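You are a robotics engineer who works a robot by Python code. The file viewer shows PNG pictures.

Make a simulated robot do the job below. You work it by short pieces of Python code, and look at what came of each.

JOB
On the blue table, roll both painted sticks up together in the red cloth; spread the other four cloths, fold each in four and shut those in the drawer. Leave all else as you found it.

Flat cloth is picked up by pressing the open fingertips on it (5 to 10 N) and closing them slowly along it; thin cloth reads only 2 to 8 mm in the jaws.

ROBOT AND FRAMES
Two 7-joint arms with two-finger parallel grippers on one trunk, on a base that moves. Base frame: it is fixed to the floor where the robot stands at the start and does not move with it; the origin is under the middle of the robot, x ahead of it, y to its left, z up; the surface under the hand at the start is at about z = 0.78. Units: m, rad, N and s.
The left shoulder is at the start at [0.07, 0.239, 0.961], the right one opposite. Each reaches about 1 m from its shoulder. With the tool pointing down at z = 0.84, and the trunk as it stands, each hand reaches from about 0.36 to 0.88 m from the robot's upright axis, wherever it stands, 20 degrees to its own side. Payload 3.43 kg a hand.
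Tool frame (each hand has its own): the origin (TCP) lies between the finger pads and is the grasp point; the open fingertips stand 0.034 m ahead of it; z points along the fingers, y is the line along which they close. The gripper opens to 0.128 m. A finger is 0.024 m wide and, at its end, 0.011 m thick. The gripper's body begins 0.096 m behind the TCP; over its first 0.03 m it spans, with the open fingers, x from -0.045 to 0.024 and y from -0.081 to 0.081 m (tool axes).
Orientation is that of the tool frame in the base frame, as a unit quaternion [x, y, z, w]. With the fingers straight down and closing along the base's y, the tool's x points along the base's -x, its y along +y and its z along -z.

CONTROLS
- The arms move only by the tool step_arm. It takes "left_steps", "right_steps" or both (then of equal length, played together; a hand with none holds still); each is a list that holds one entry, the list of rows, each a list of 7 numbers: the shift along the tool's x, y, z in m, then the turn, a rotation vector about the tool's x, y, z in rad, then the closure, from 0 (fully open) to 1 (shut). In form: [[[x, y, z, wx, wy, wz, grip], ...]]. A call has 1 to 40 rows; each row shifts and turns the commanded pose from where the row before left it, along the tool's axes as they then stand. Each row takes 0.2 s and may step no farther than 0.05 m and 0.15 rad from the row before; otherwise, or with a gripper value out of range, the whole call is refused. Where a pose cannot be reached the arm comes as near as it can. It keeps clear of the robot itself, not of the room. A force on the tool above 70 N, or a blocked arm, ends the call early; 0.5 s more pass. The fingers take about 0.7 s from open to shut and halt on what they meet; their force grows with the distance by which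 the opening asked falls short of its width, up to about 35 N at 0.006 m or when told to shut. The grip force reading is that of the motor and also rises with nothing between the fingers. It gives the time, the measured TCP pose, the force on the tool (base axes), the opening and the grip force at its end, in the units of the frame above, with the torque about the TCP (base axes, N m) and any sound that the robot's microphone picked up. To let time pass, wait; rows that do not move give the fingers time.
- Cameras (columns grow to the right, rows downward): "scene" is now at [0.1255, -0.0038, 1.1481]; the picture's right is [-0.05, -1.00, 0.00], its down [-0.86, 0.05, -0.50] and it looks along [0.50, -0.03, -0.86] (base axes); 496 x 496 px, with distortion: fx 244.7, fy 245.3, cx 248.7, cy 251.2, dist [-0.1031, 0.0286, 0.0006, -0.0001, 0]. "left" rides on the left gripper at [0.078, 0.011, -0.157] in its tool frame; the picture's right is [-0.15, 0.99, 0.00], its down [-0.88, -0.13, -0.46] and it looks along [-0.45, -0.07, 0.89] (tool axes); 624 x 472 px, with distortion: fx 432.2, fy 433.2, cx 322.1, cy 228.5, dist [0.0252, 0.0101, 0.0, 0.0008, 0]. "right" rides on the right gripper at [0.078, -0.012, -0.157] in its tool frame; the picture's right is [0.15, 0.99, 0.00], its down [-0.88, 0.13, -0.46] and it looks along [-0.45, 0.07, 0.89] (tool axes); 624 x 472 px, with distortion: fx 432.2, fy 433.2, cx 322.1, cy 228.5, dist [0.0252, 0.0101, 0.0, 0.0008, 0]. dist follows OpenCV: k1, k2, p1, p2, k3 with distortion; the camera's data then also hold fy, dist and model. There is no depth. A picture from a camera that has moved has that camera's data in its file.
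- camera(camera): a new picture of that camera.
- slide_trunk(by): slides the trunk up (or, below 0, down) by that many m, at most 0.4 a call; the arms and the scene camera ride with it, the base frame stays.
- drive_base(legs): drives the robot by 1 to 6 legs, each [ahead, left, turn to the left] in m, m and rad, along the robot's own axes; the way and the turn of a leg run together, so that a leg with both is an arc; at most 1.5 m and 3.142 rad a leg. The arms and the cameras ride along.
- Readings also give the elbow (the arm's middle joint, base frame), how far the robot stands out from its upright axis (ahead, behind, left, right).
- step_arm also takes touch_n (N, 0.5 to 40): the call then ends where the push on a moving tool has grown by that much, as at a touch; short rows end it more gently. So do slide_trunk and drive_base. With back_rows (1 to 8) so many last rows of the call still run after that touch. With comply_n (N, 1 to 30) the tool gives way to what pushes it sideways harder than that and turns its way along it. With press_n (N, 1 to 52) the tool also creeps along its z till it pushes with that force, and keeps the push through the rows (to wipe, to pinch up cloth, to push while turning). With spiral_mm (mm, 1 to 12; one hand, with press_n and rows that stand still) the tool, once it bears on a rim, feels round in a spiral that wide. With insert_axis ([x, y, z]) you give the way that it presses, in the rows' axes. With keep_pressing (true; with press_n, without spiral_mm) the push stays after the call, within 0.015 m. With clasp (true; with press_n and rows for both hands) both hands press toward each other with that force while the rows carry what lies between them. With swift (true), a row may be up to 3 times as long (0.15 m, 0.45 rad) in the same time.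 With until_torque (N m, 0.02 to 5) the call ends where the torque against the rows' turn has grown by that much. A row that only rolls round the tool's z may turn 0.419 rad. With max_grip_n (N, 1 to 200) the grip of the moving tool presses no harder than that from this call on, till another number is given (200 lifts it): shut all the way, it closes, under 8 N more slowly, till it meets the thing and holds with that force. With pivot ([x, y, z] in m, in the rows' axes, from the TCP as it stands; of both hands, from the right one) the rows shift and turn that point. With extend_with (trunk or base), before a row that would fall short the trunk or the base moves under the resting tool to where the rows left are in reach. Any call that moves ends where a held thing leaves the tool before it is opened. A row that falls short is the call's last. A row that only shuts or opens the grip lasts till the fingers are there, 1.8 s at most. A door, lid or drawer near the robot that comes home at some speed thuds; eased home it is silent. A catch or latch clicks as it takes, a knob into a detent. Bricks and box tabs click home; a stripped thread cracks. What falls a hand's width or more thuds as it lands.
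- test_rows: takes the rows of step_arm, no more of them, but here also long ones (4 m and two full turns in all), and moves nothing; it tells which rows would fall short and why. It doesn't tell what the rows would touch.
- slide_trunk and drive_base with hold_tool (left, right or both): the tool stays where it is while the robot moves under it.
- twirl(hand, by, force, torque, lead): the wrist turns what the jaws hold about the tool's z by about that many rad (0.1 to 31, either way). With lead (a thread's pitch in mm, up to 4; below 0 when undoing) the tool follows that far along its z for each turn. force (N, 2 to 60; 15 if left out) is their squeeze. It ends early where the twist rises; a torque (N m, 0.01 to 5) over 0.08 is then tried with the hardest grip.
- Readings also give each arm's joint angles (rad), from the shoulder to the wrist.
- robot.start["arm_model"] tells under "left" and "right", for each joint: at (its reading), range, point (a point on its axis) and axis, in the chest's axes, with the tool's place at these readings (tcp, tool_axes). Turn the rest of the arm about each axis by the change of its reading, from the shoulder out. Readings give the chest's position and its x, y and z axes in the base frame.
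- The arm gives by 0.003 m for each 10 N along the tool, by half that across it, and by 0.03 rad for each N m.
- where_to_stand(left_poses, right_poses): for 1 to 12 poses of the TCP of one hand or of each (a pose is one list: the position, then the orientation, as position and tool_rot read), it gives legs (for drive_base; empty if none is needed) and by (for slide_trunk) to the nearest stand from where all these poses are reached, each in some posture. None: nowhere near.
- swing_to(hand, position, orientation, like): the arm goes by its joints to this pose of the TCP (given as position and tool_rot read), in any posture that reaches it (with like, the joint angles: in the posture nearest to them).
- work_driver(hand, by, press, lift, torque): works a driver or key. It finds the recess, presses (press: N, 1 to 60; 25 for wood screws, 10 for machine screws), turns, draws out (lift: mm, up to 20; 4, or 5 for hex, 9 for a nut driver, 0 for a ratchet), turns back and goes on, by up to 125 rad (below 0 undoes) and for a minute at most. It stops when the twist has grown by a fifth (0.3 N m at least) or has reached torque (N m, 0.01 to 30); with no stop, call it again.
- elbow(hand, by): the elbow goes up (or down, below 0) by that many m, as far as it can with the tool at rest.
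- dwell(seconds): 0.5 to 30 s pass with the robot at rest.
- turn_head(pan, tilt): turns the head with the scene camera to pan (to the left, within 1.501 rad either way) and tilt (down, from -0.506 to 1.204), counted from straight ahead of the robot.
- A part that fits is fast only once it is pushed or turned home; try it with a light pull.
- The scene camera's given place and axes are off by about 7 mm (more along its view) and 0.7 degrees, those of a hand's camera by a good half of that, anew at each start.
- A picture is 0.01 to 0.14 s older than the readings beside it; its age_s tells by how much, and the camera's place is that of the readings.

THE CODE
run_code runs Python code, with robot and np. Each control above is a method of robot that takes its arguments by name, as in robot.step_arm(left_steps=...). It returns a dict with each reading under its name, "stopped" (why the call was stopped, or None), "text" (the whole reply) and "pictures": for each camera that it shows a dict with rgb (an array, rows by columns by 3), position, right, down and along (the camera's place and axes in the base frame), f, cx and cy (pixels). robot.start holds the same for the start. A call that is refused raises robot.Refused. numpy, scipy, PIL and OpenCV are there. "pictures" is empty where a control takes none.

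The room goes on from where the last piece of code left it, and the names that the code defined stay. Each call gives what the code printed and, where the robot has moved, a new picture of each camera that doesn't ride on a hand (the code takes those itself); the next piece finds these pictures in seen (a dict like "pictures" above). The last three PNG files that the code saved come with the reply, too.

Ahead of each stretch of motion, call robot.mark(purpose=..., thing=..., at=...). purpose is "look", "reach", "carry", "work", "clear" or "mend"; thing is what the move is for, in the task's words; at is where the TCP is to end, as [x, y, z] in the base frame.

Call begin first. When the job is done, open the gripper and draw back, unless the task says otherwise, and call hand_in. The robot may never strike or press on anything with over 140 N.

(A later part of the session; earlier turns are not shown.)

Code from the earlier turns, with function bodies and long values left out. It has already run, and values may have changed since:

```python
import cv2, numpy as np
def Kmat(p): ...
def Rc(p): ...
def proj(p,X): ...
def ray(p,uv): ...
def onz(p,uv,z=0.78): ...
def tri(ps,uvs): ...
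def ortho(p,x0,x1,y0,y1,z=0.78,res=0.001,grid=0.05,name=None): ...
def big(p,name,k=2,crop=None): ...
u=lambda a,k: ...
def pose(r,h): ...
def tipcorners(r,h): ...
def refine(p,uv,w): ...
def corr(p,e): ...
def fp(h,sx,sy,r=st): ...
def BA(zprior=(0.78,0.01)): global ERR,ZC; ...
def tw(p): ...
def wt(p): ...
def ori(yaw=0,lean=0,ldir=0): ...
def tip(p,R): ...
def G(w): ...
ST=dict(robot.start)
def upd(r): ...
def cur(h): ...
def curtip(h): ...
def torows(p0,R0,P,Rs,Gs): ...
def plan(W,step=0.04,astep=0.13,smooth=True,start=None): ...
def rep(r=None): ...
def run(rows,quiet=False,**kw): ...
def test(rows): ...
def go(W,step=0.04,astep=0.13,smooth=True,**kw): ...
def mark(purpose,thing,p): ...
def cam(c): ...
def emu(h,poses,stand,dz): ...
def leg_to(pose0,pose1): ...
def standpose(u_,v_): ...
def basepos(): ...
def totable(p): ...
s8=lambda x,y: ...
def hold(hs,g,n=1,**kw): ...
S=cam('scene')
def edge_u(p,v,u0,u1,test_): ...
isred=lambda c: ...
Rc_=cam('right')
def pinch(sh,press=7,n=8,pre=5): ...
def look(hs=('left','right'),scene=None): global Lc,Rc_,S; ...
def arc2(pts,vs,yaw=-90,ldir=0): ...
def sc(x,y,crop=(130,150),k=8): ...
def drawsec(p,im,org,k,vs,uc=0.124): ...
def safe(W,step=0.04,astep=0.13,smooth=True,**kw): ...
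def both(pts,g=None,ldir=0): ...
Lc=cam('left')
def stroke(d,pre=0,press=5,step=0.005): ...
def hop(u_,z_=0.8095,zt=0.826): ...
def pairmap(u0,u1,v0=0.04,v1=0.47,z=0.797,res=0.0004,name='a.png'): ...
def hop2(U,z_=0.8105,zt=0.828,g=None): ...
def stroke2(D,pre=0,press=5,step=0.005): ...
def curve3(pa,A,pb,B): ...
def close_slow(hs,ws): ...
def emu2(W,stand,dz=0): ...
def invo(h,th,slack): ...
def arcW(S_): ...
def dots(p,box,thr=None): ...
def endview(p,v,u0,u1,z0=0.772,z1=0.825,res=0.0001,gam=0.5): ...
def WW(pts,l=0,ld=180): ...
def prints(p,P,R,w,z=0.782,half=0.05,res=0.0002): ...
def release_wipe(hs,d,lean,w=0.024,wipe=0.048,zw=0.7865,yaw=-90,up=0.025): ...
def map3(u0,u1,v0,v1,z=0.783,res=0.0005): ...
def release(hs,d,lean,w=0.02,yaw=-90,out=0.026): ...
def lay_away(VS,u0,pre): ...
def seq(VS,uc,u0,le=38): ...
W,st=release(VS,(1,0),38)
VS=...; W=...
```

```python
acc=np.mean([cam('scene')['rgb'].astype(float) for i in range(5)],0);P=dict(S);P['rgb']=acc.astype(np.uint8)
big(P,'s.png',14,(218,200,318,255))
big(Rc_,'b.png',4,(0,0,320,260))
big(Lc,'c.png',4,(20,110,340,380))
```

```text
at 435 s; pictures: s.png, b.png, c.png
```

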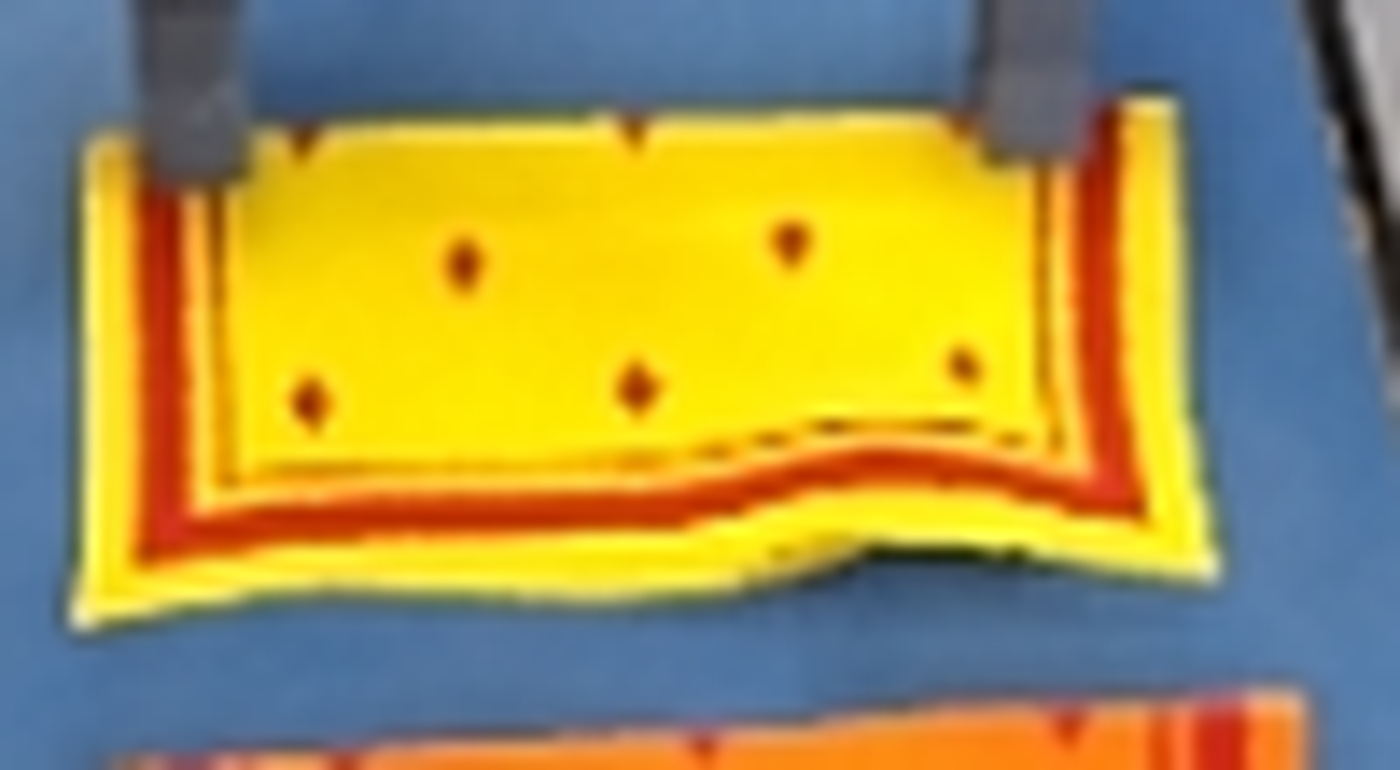

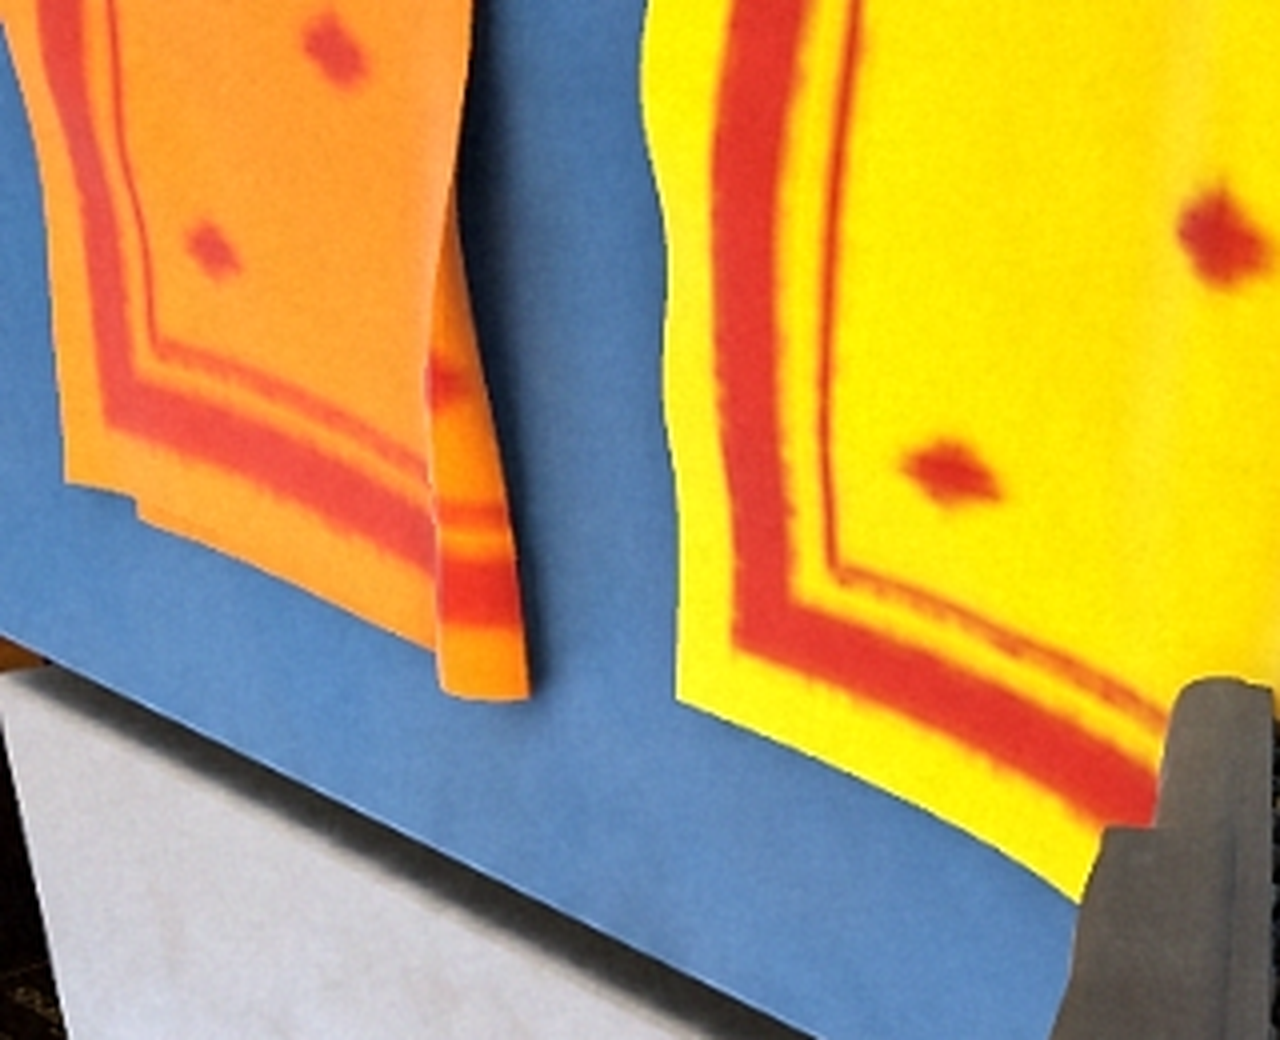

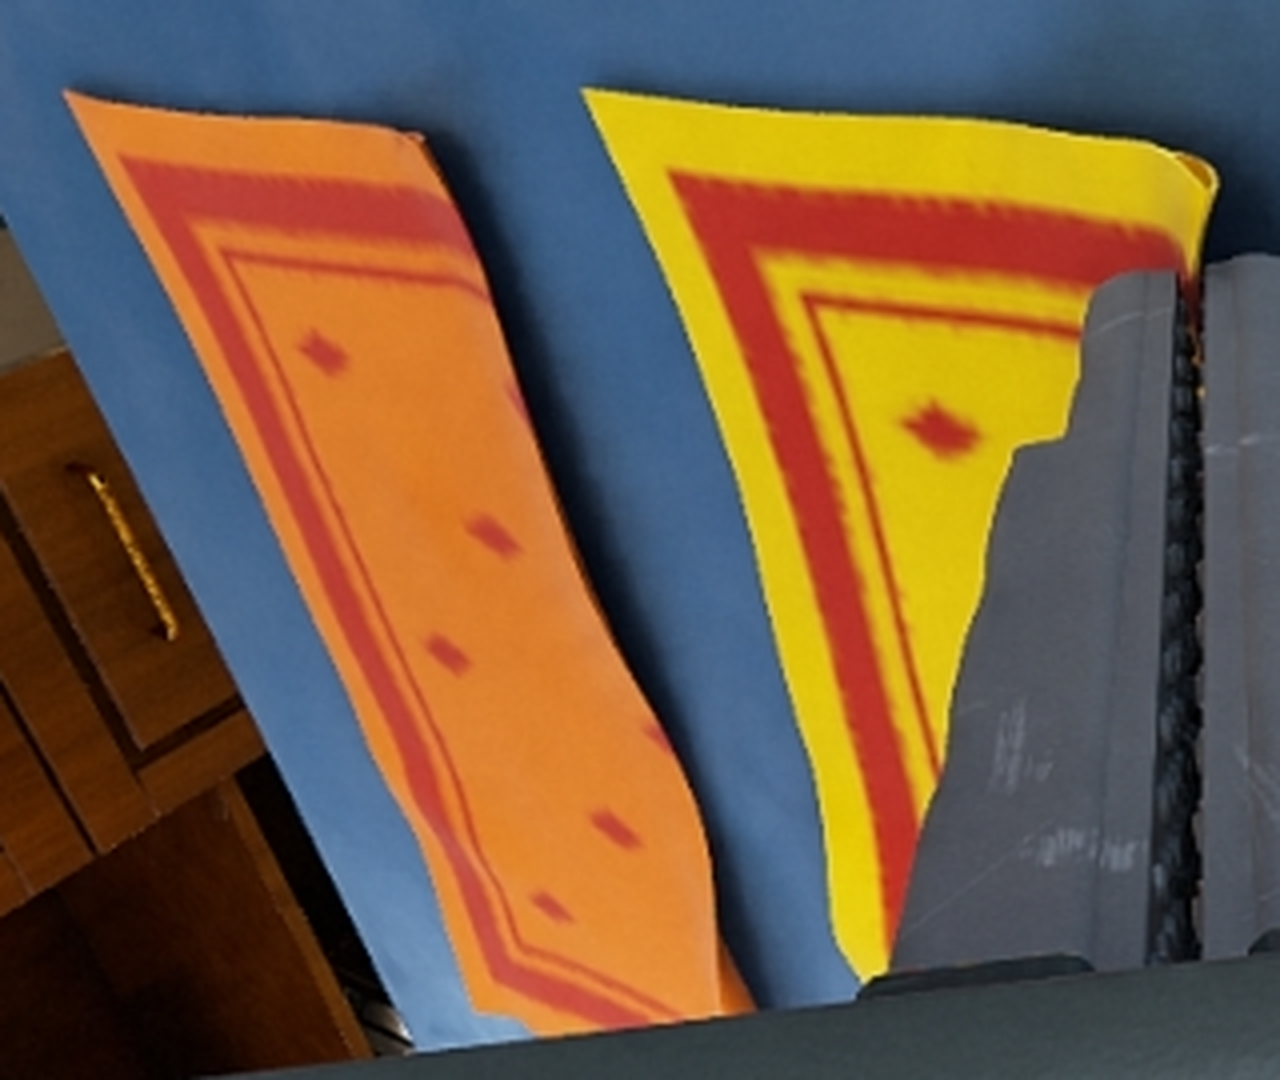

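```python
mark('mend','yellow cloth',[0.337,-0.376,0.793])
pts=[(0.322,0.82,26),(0.29,0.87,15),(0.255,0.912,7),(0.228,0.912,4)]
W={h:[([u_,VS[h],z_],ori(-90,l_,0),None) for u_,z_,l_ in pts] for h in VS}
r=safe(W,step=[0.02,0.024,0.022,0.012])
look(scene=(170,160,350,310,7))
```

```text
l tip [ 0.2246 -0.183   0.9134] z [-0.08 -0.   -1.  ] y [ 1.   -0.   -0.08] F [-0.1 -2.   0.1] open 0.0018 gf 35.3
r tip [ 0.2276 -0.3764  0.913 ] z [-0.08  0.   -1.  ] y [ 1.    0.   -0.08] F [0.4 2.3 0.6] open 0.0018 gf 35.1
t=437.7
at 439 s; pictures: scene, h.png, s.png
```

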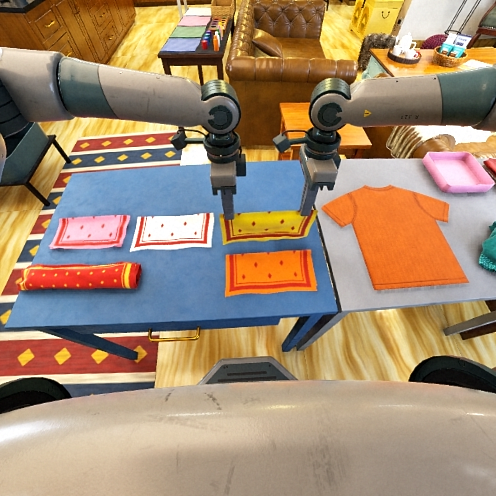

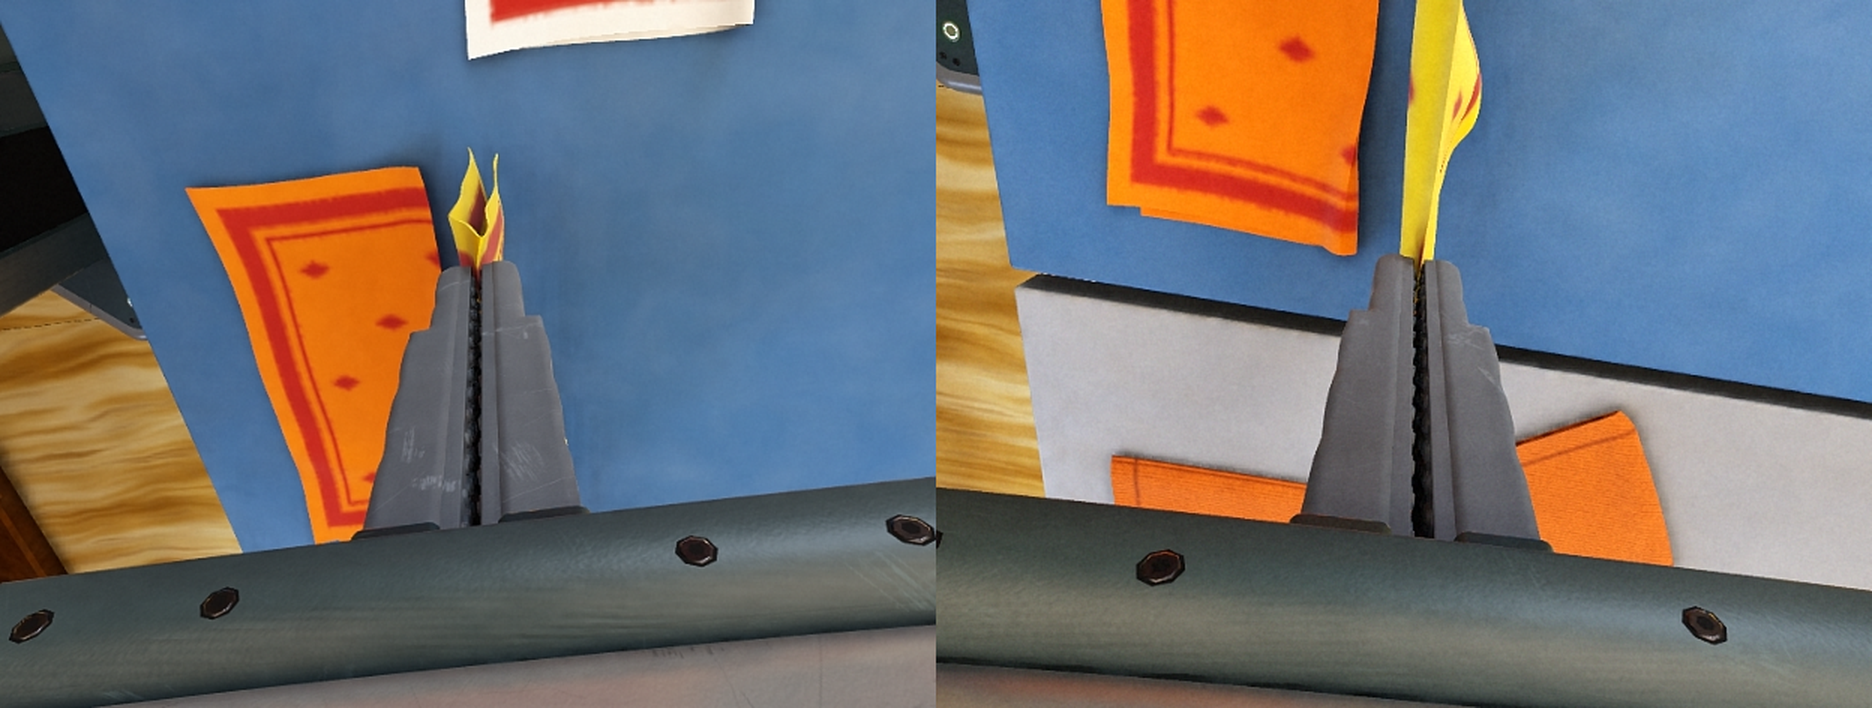

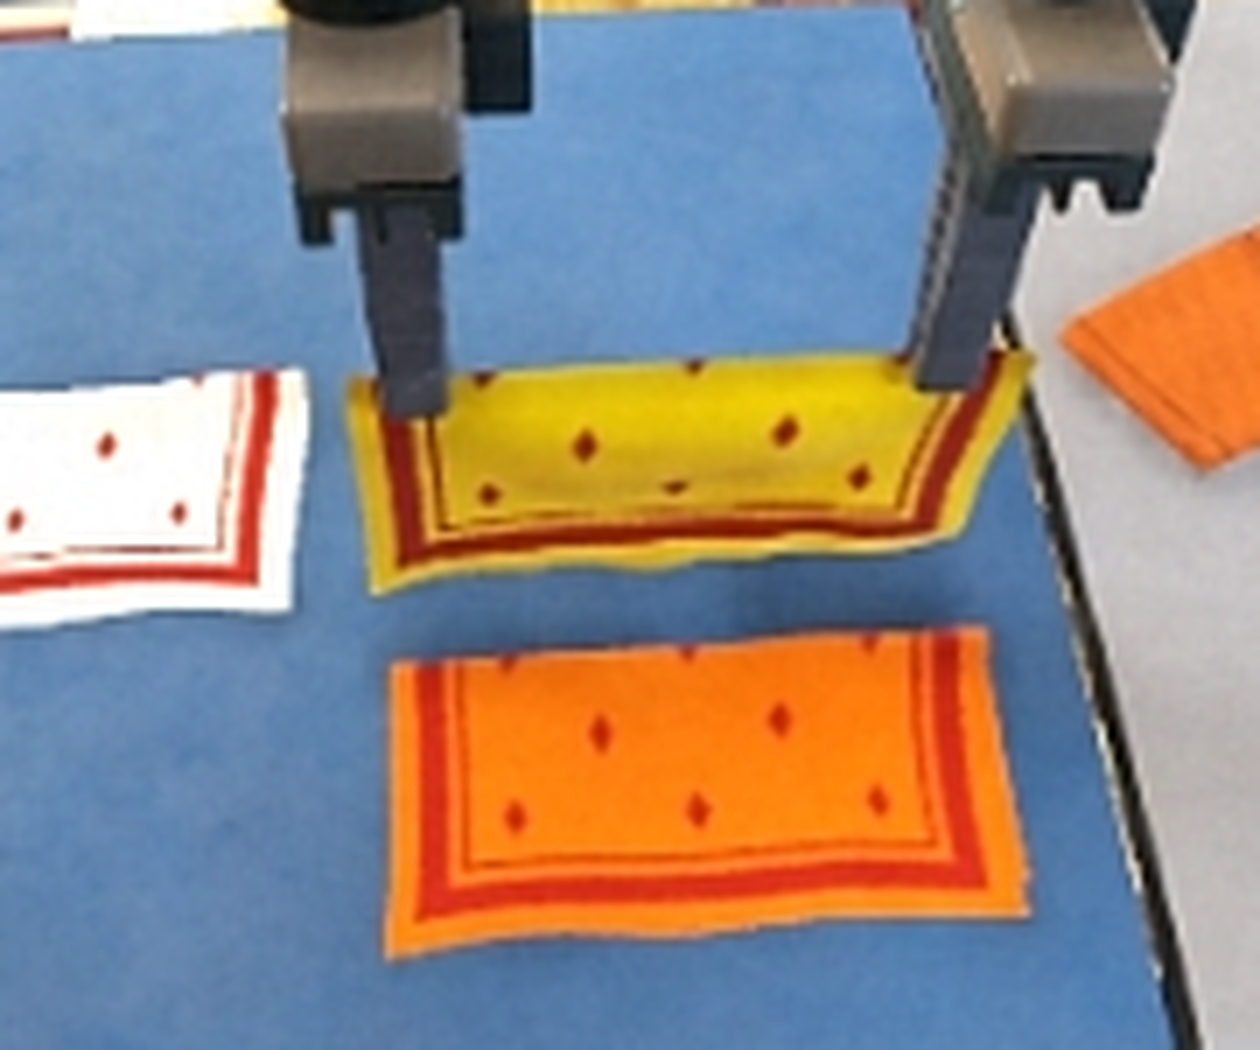

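```python
pts=[(0.30,0.917,0),(0.385,0.912,4),(0.386,0.898,7),(0.372,0.887,11),(0.338,0.876,17),(0.302,0.857,23),(0.273,0.831,29),(0.251,0.806,35),(0.239,0.7935,38)]
W={h:[([u_,VS[h],z_],ori(-90,l_,180),None) for u_,z_,l_ in pts] for h in VS}
mark('work','yellow cloth',[0.239,-0.376,0.793])
r=safe(W,step=[0.026,0.022,0.007,0.009,0.014,0.017,0.018,0.017,0.011])
look(scene=(170,160,350,310,7))
```

```text
l tip [ 0.2397 -0.1831  0.7942] z [ 0.61 -0.   -0.79] y [ 0.79 -0.    0.61] F [-0.2 -2.6  1.7] open 0.0018 gf 34.8
r tip [ 0.2392 -0.3766  0.7936] z [ 0.62 -0.   -0.79] y [ 0.79 -0.01  0.62] F [ 0.3  0.5 -0.7] open 0.0018 gf 35.3
t=444.0
at 444 s; pictures: scene, h.png, s.png
```

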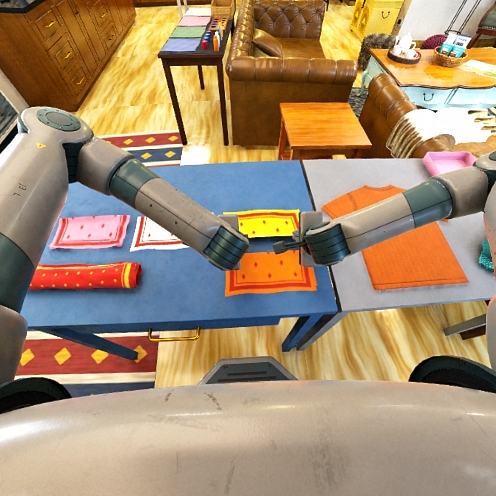

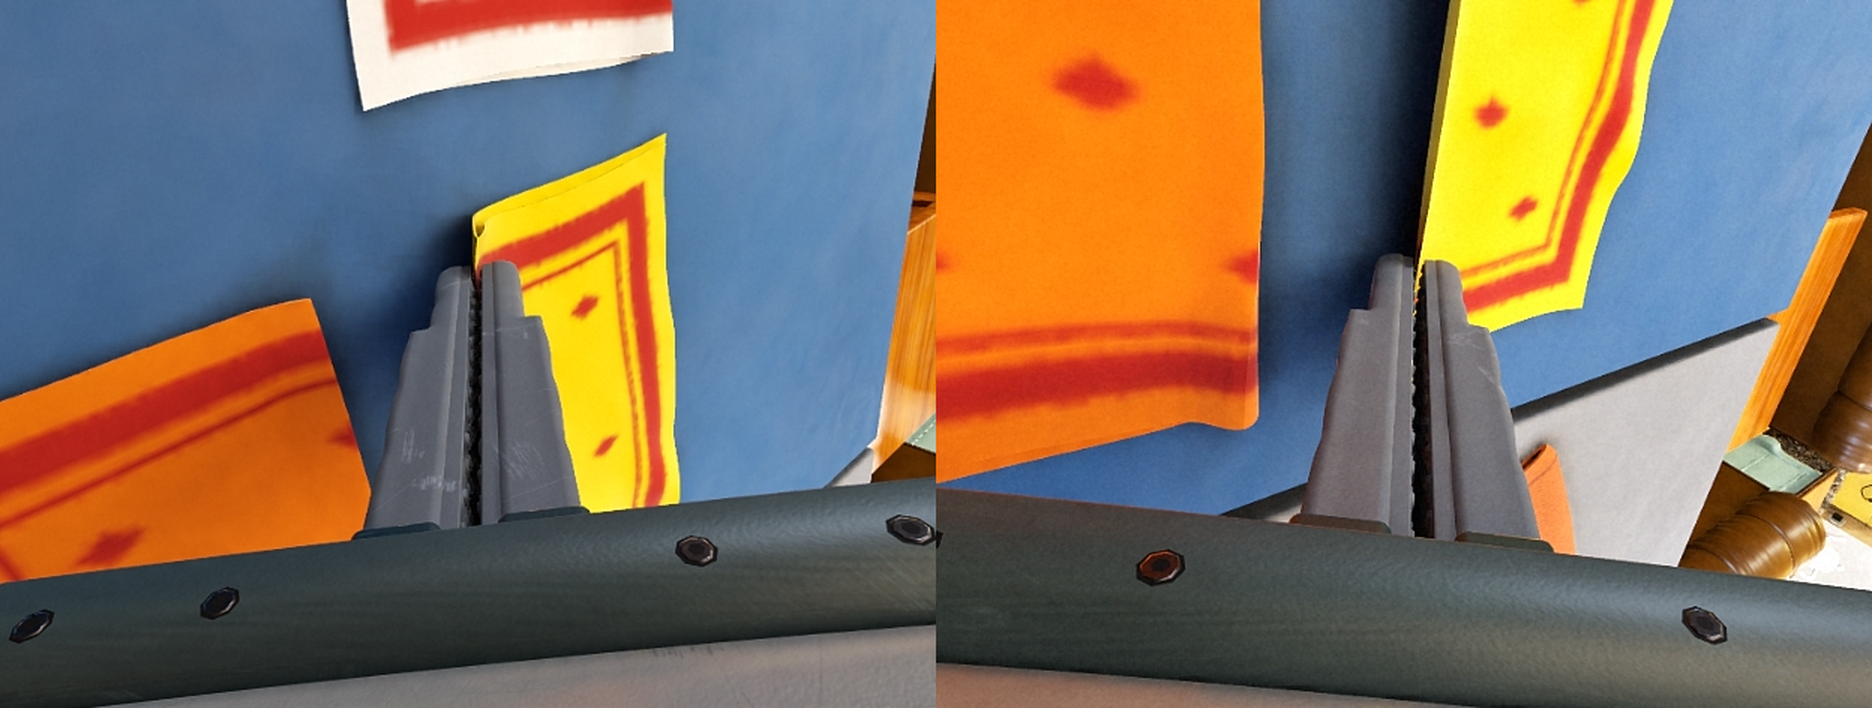

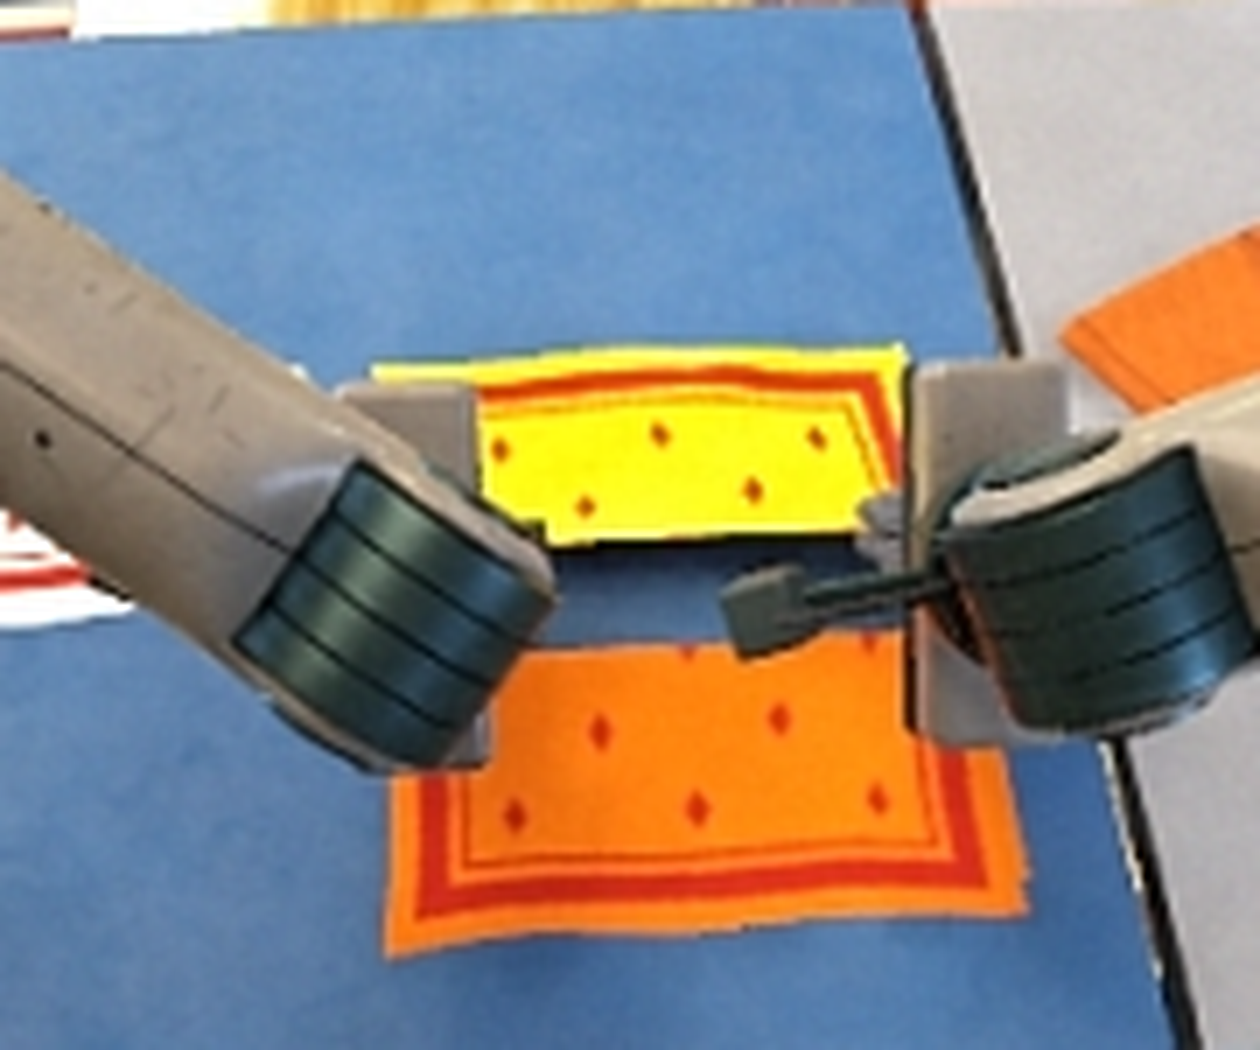

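```python
mark('clear','yellow cloth',[0.2,-0.376,0.85])
W,st=release(VS,(-1,0),38,out=0.021)
for h in VS: W[h]+=[([0.17,VS[h],0.87],ori(-90,8,180),G(0.03))]
r=safe(W,step=st+[0.025])
look(scene=(40,180,330,350,5))
map3(0.03,0.39,-0.44,-0.12)
```

```text
l tip [ 0.1701 -0.1833  0.8693] z [ 0.14  0.01 -0.99] y [ 0.99 -0.    0.14] F [0.1 0.5 0. ] open 0.0292 gf 0.1
r tip [ 0.1701 -0.3771  0.8697] z [ 0.14 -0.   -0.99] y [0.99 0.01 0.14] F [ 0.3 -1.6 -0.3] open 0.0297 gf 0.1
t=447.0
at 447 s; pictures: scene, h.png, s.png, a.png
```

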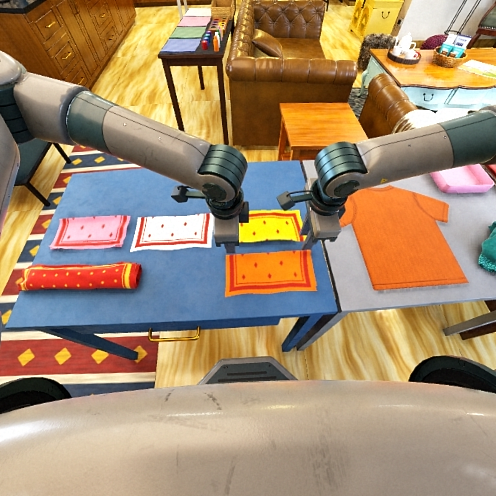

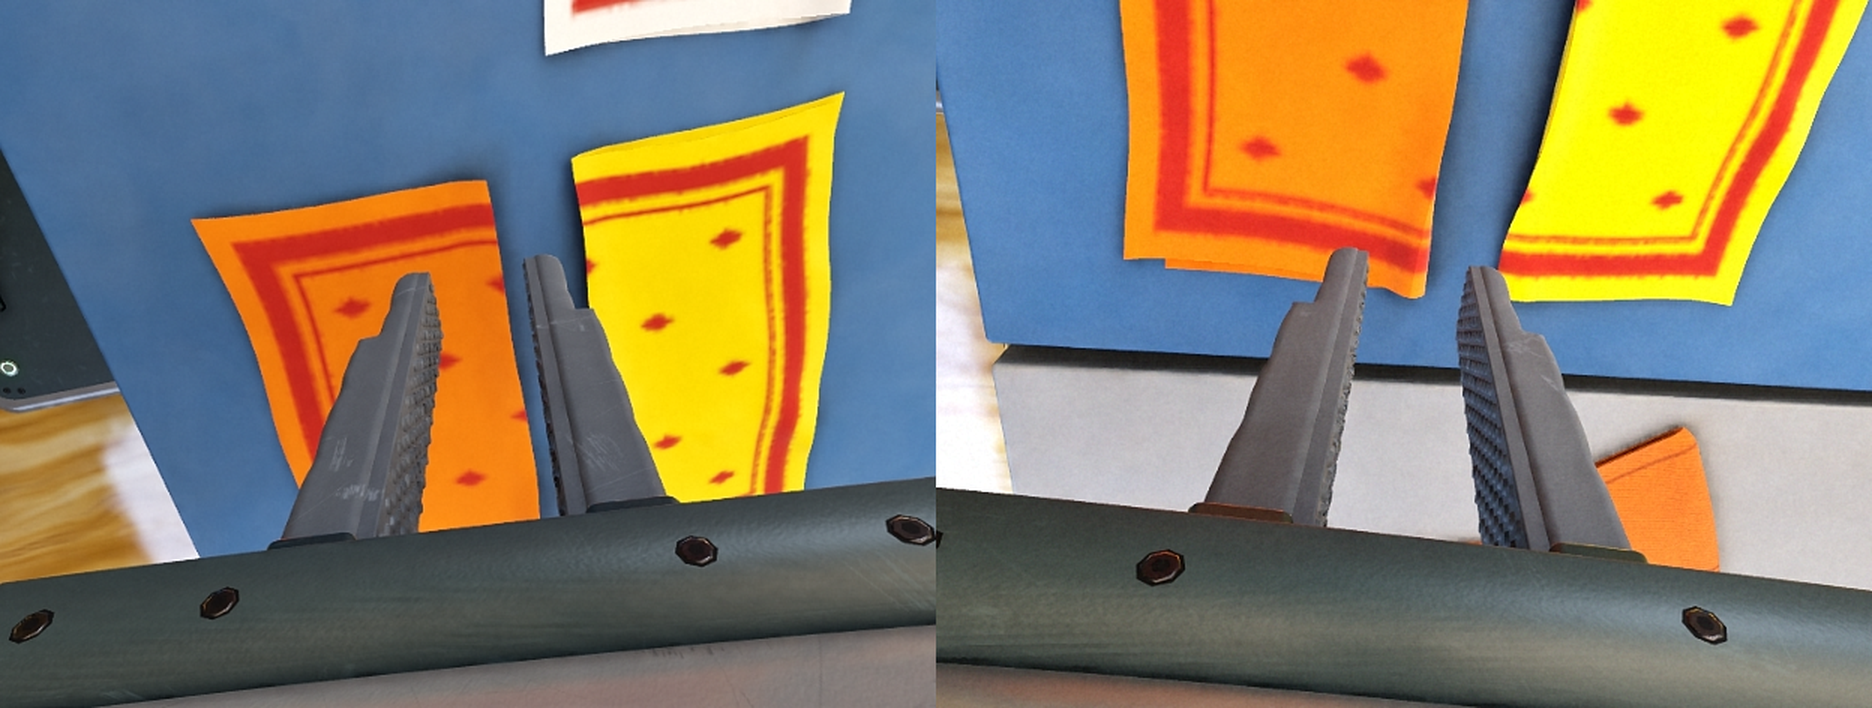

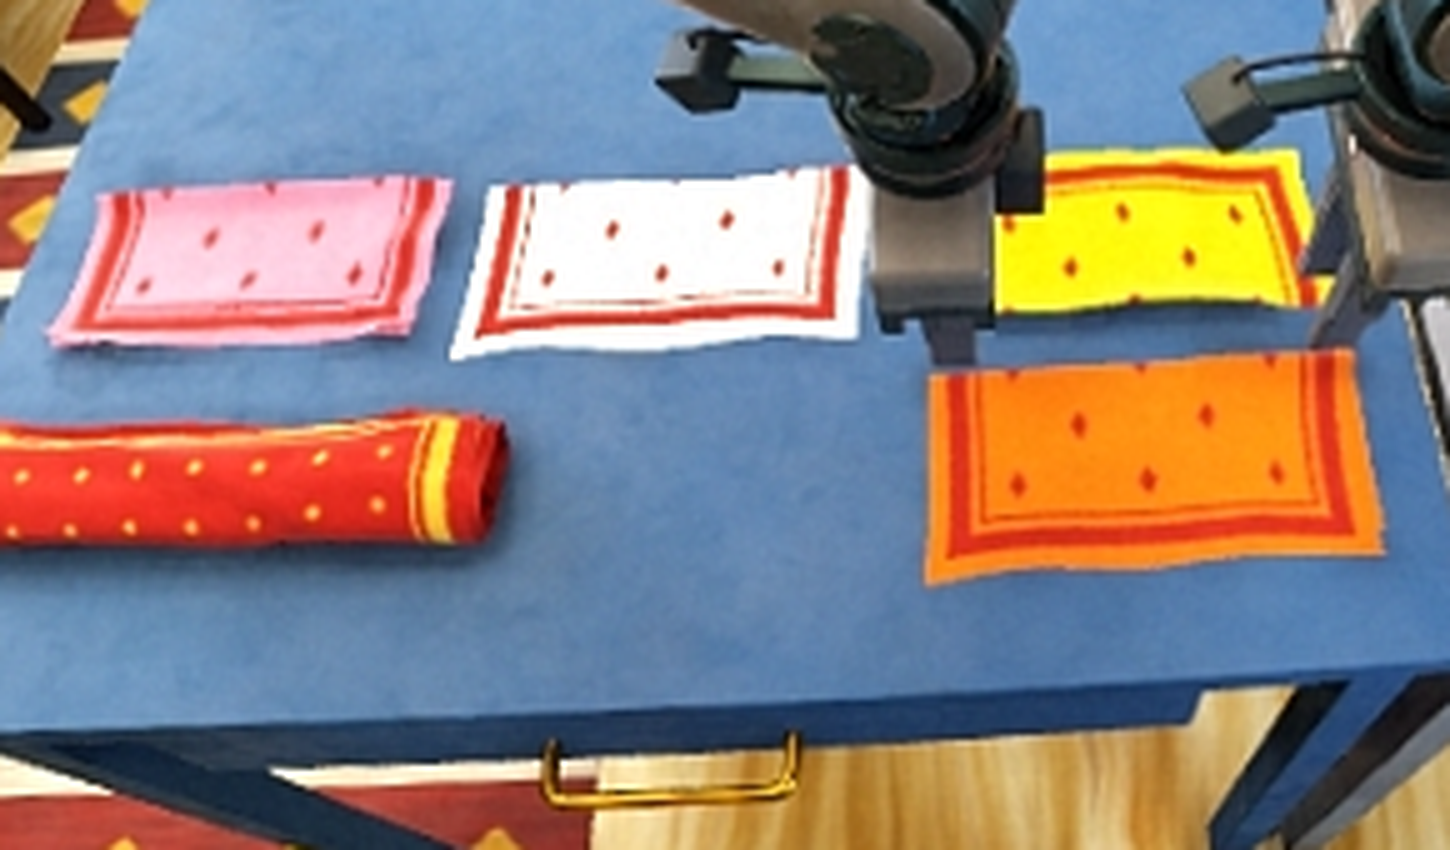

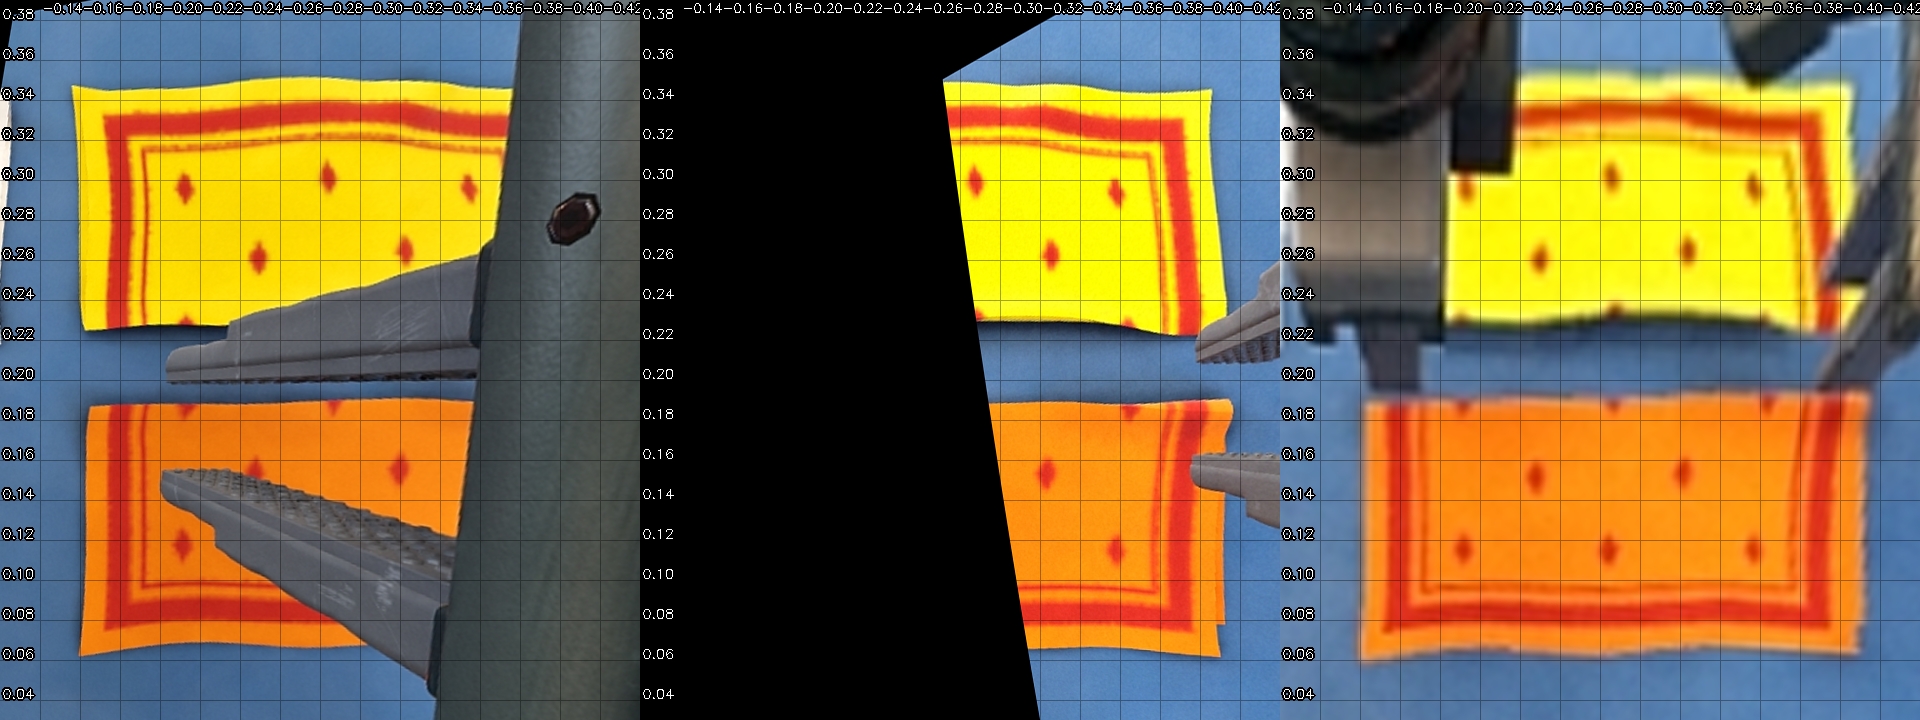

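```python
rep()
look(scene=(0,0,496,496,2))
```

```text
l tip [ 0.1701 -0.1833  0.8693] z [ 0.14  0.01 -0.99] y [ 0.99 -0.    0.14] F [0.1 0.5 0. ] open 0.0292 gf 0.1
r tip [ 0.1701 -0.3771  0.8697] z [ 0.14 -0.   -0.99] y [0.99 0.01 0.14] F [ 0.3 -1.6 -0.3] open 0.0297 gf 0.1
at 447 s; pictures: h.png, s.png
```

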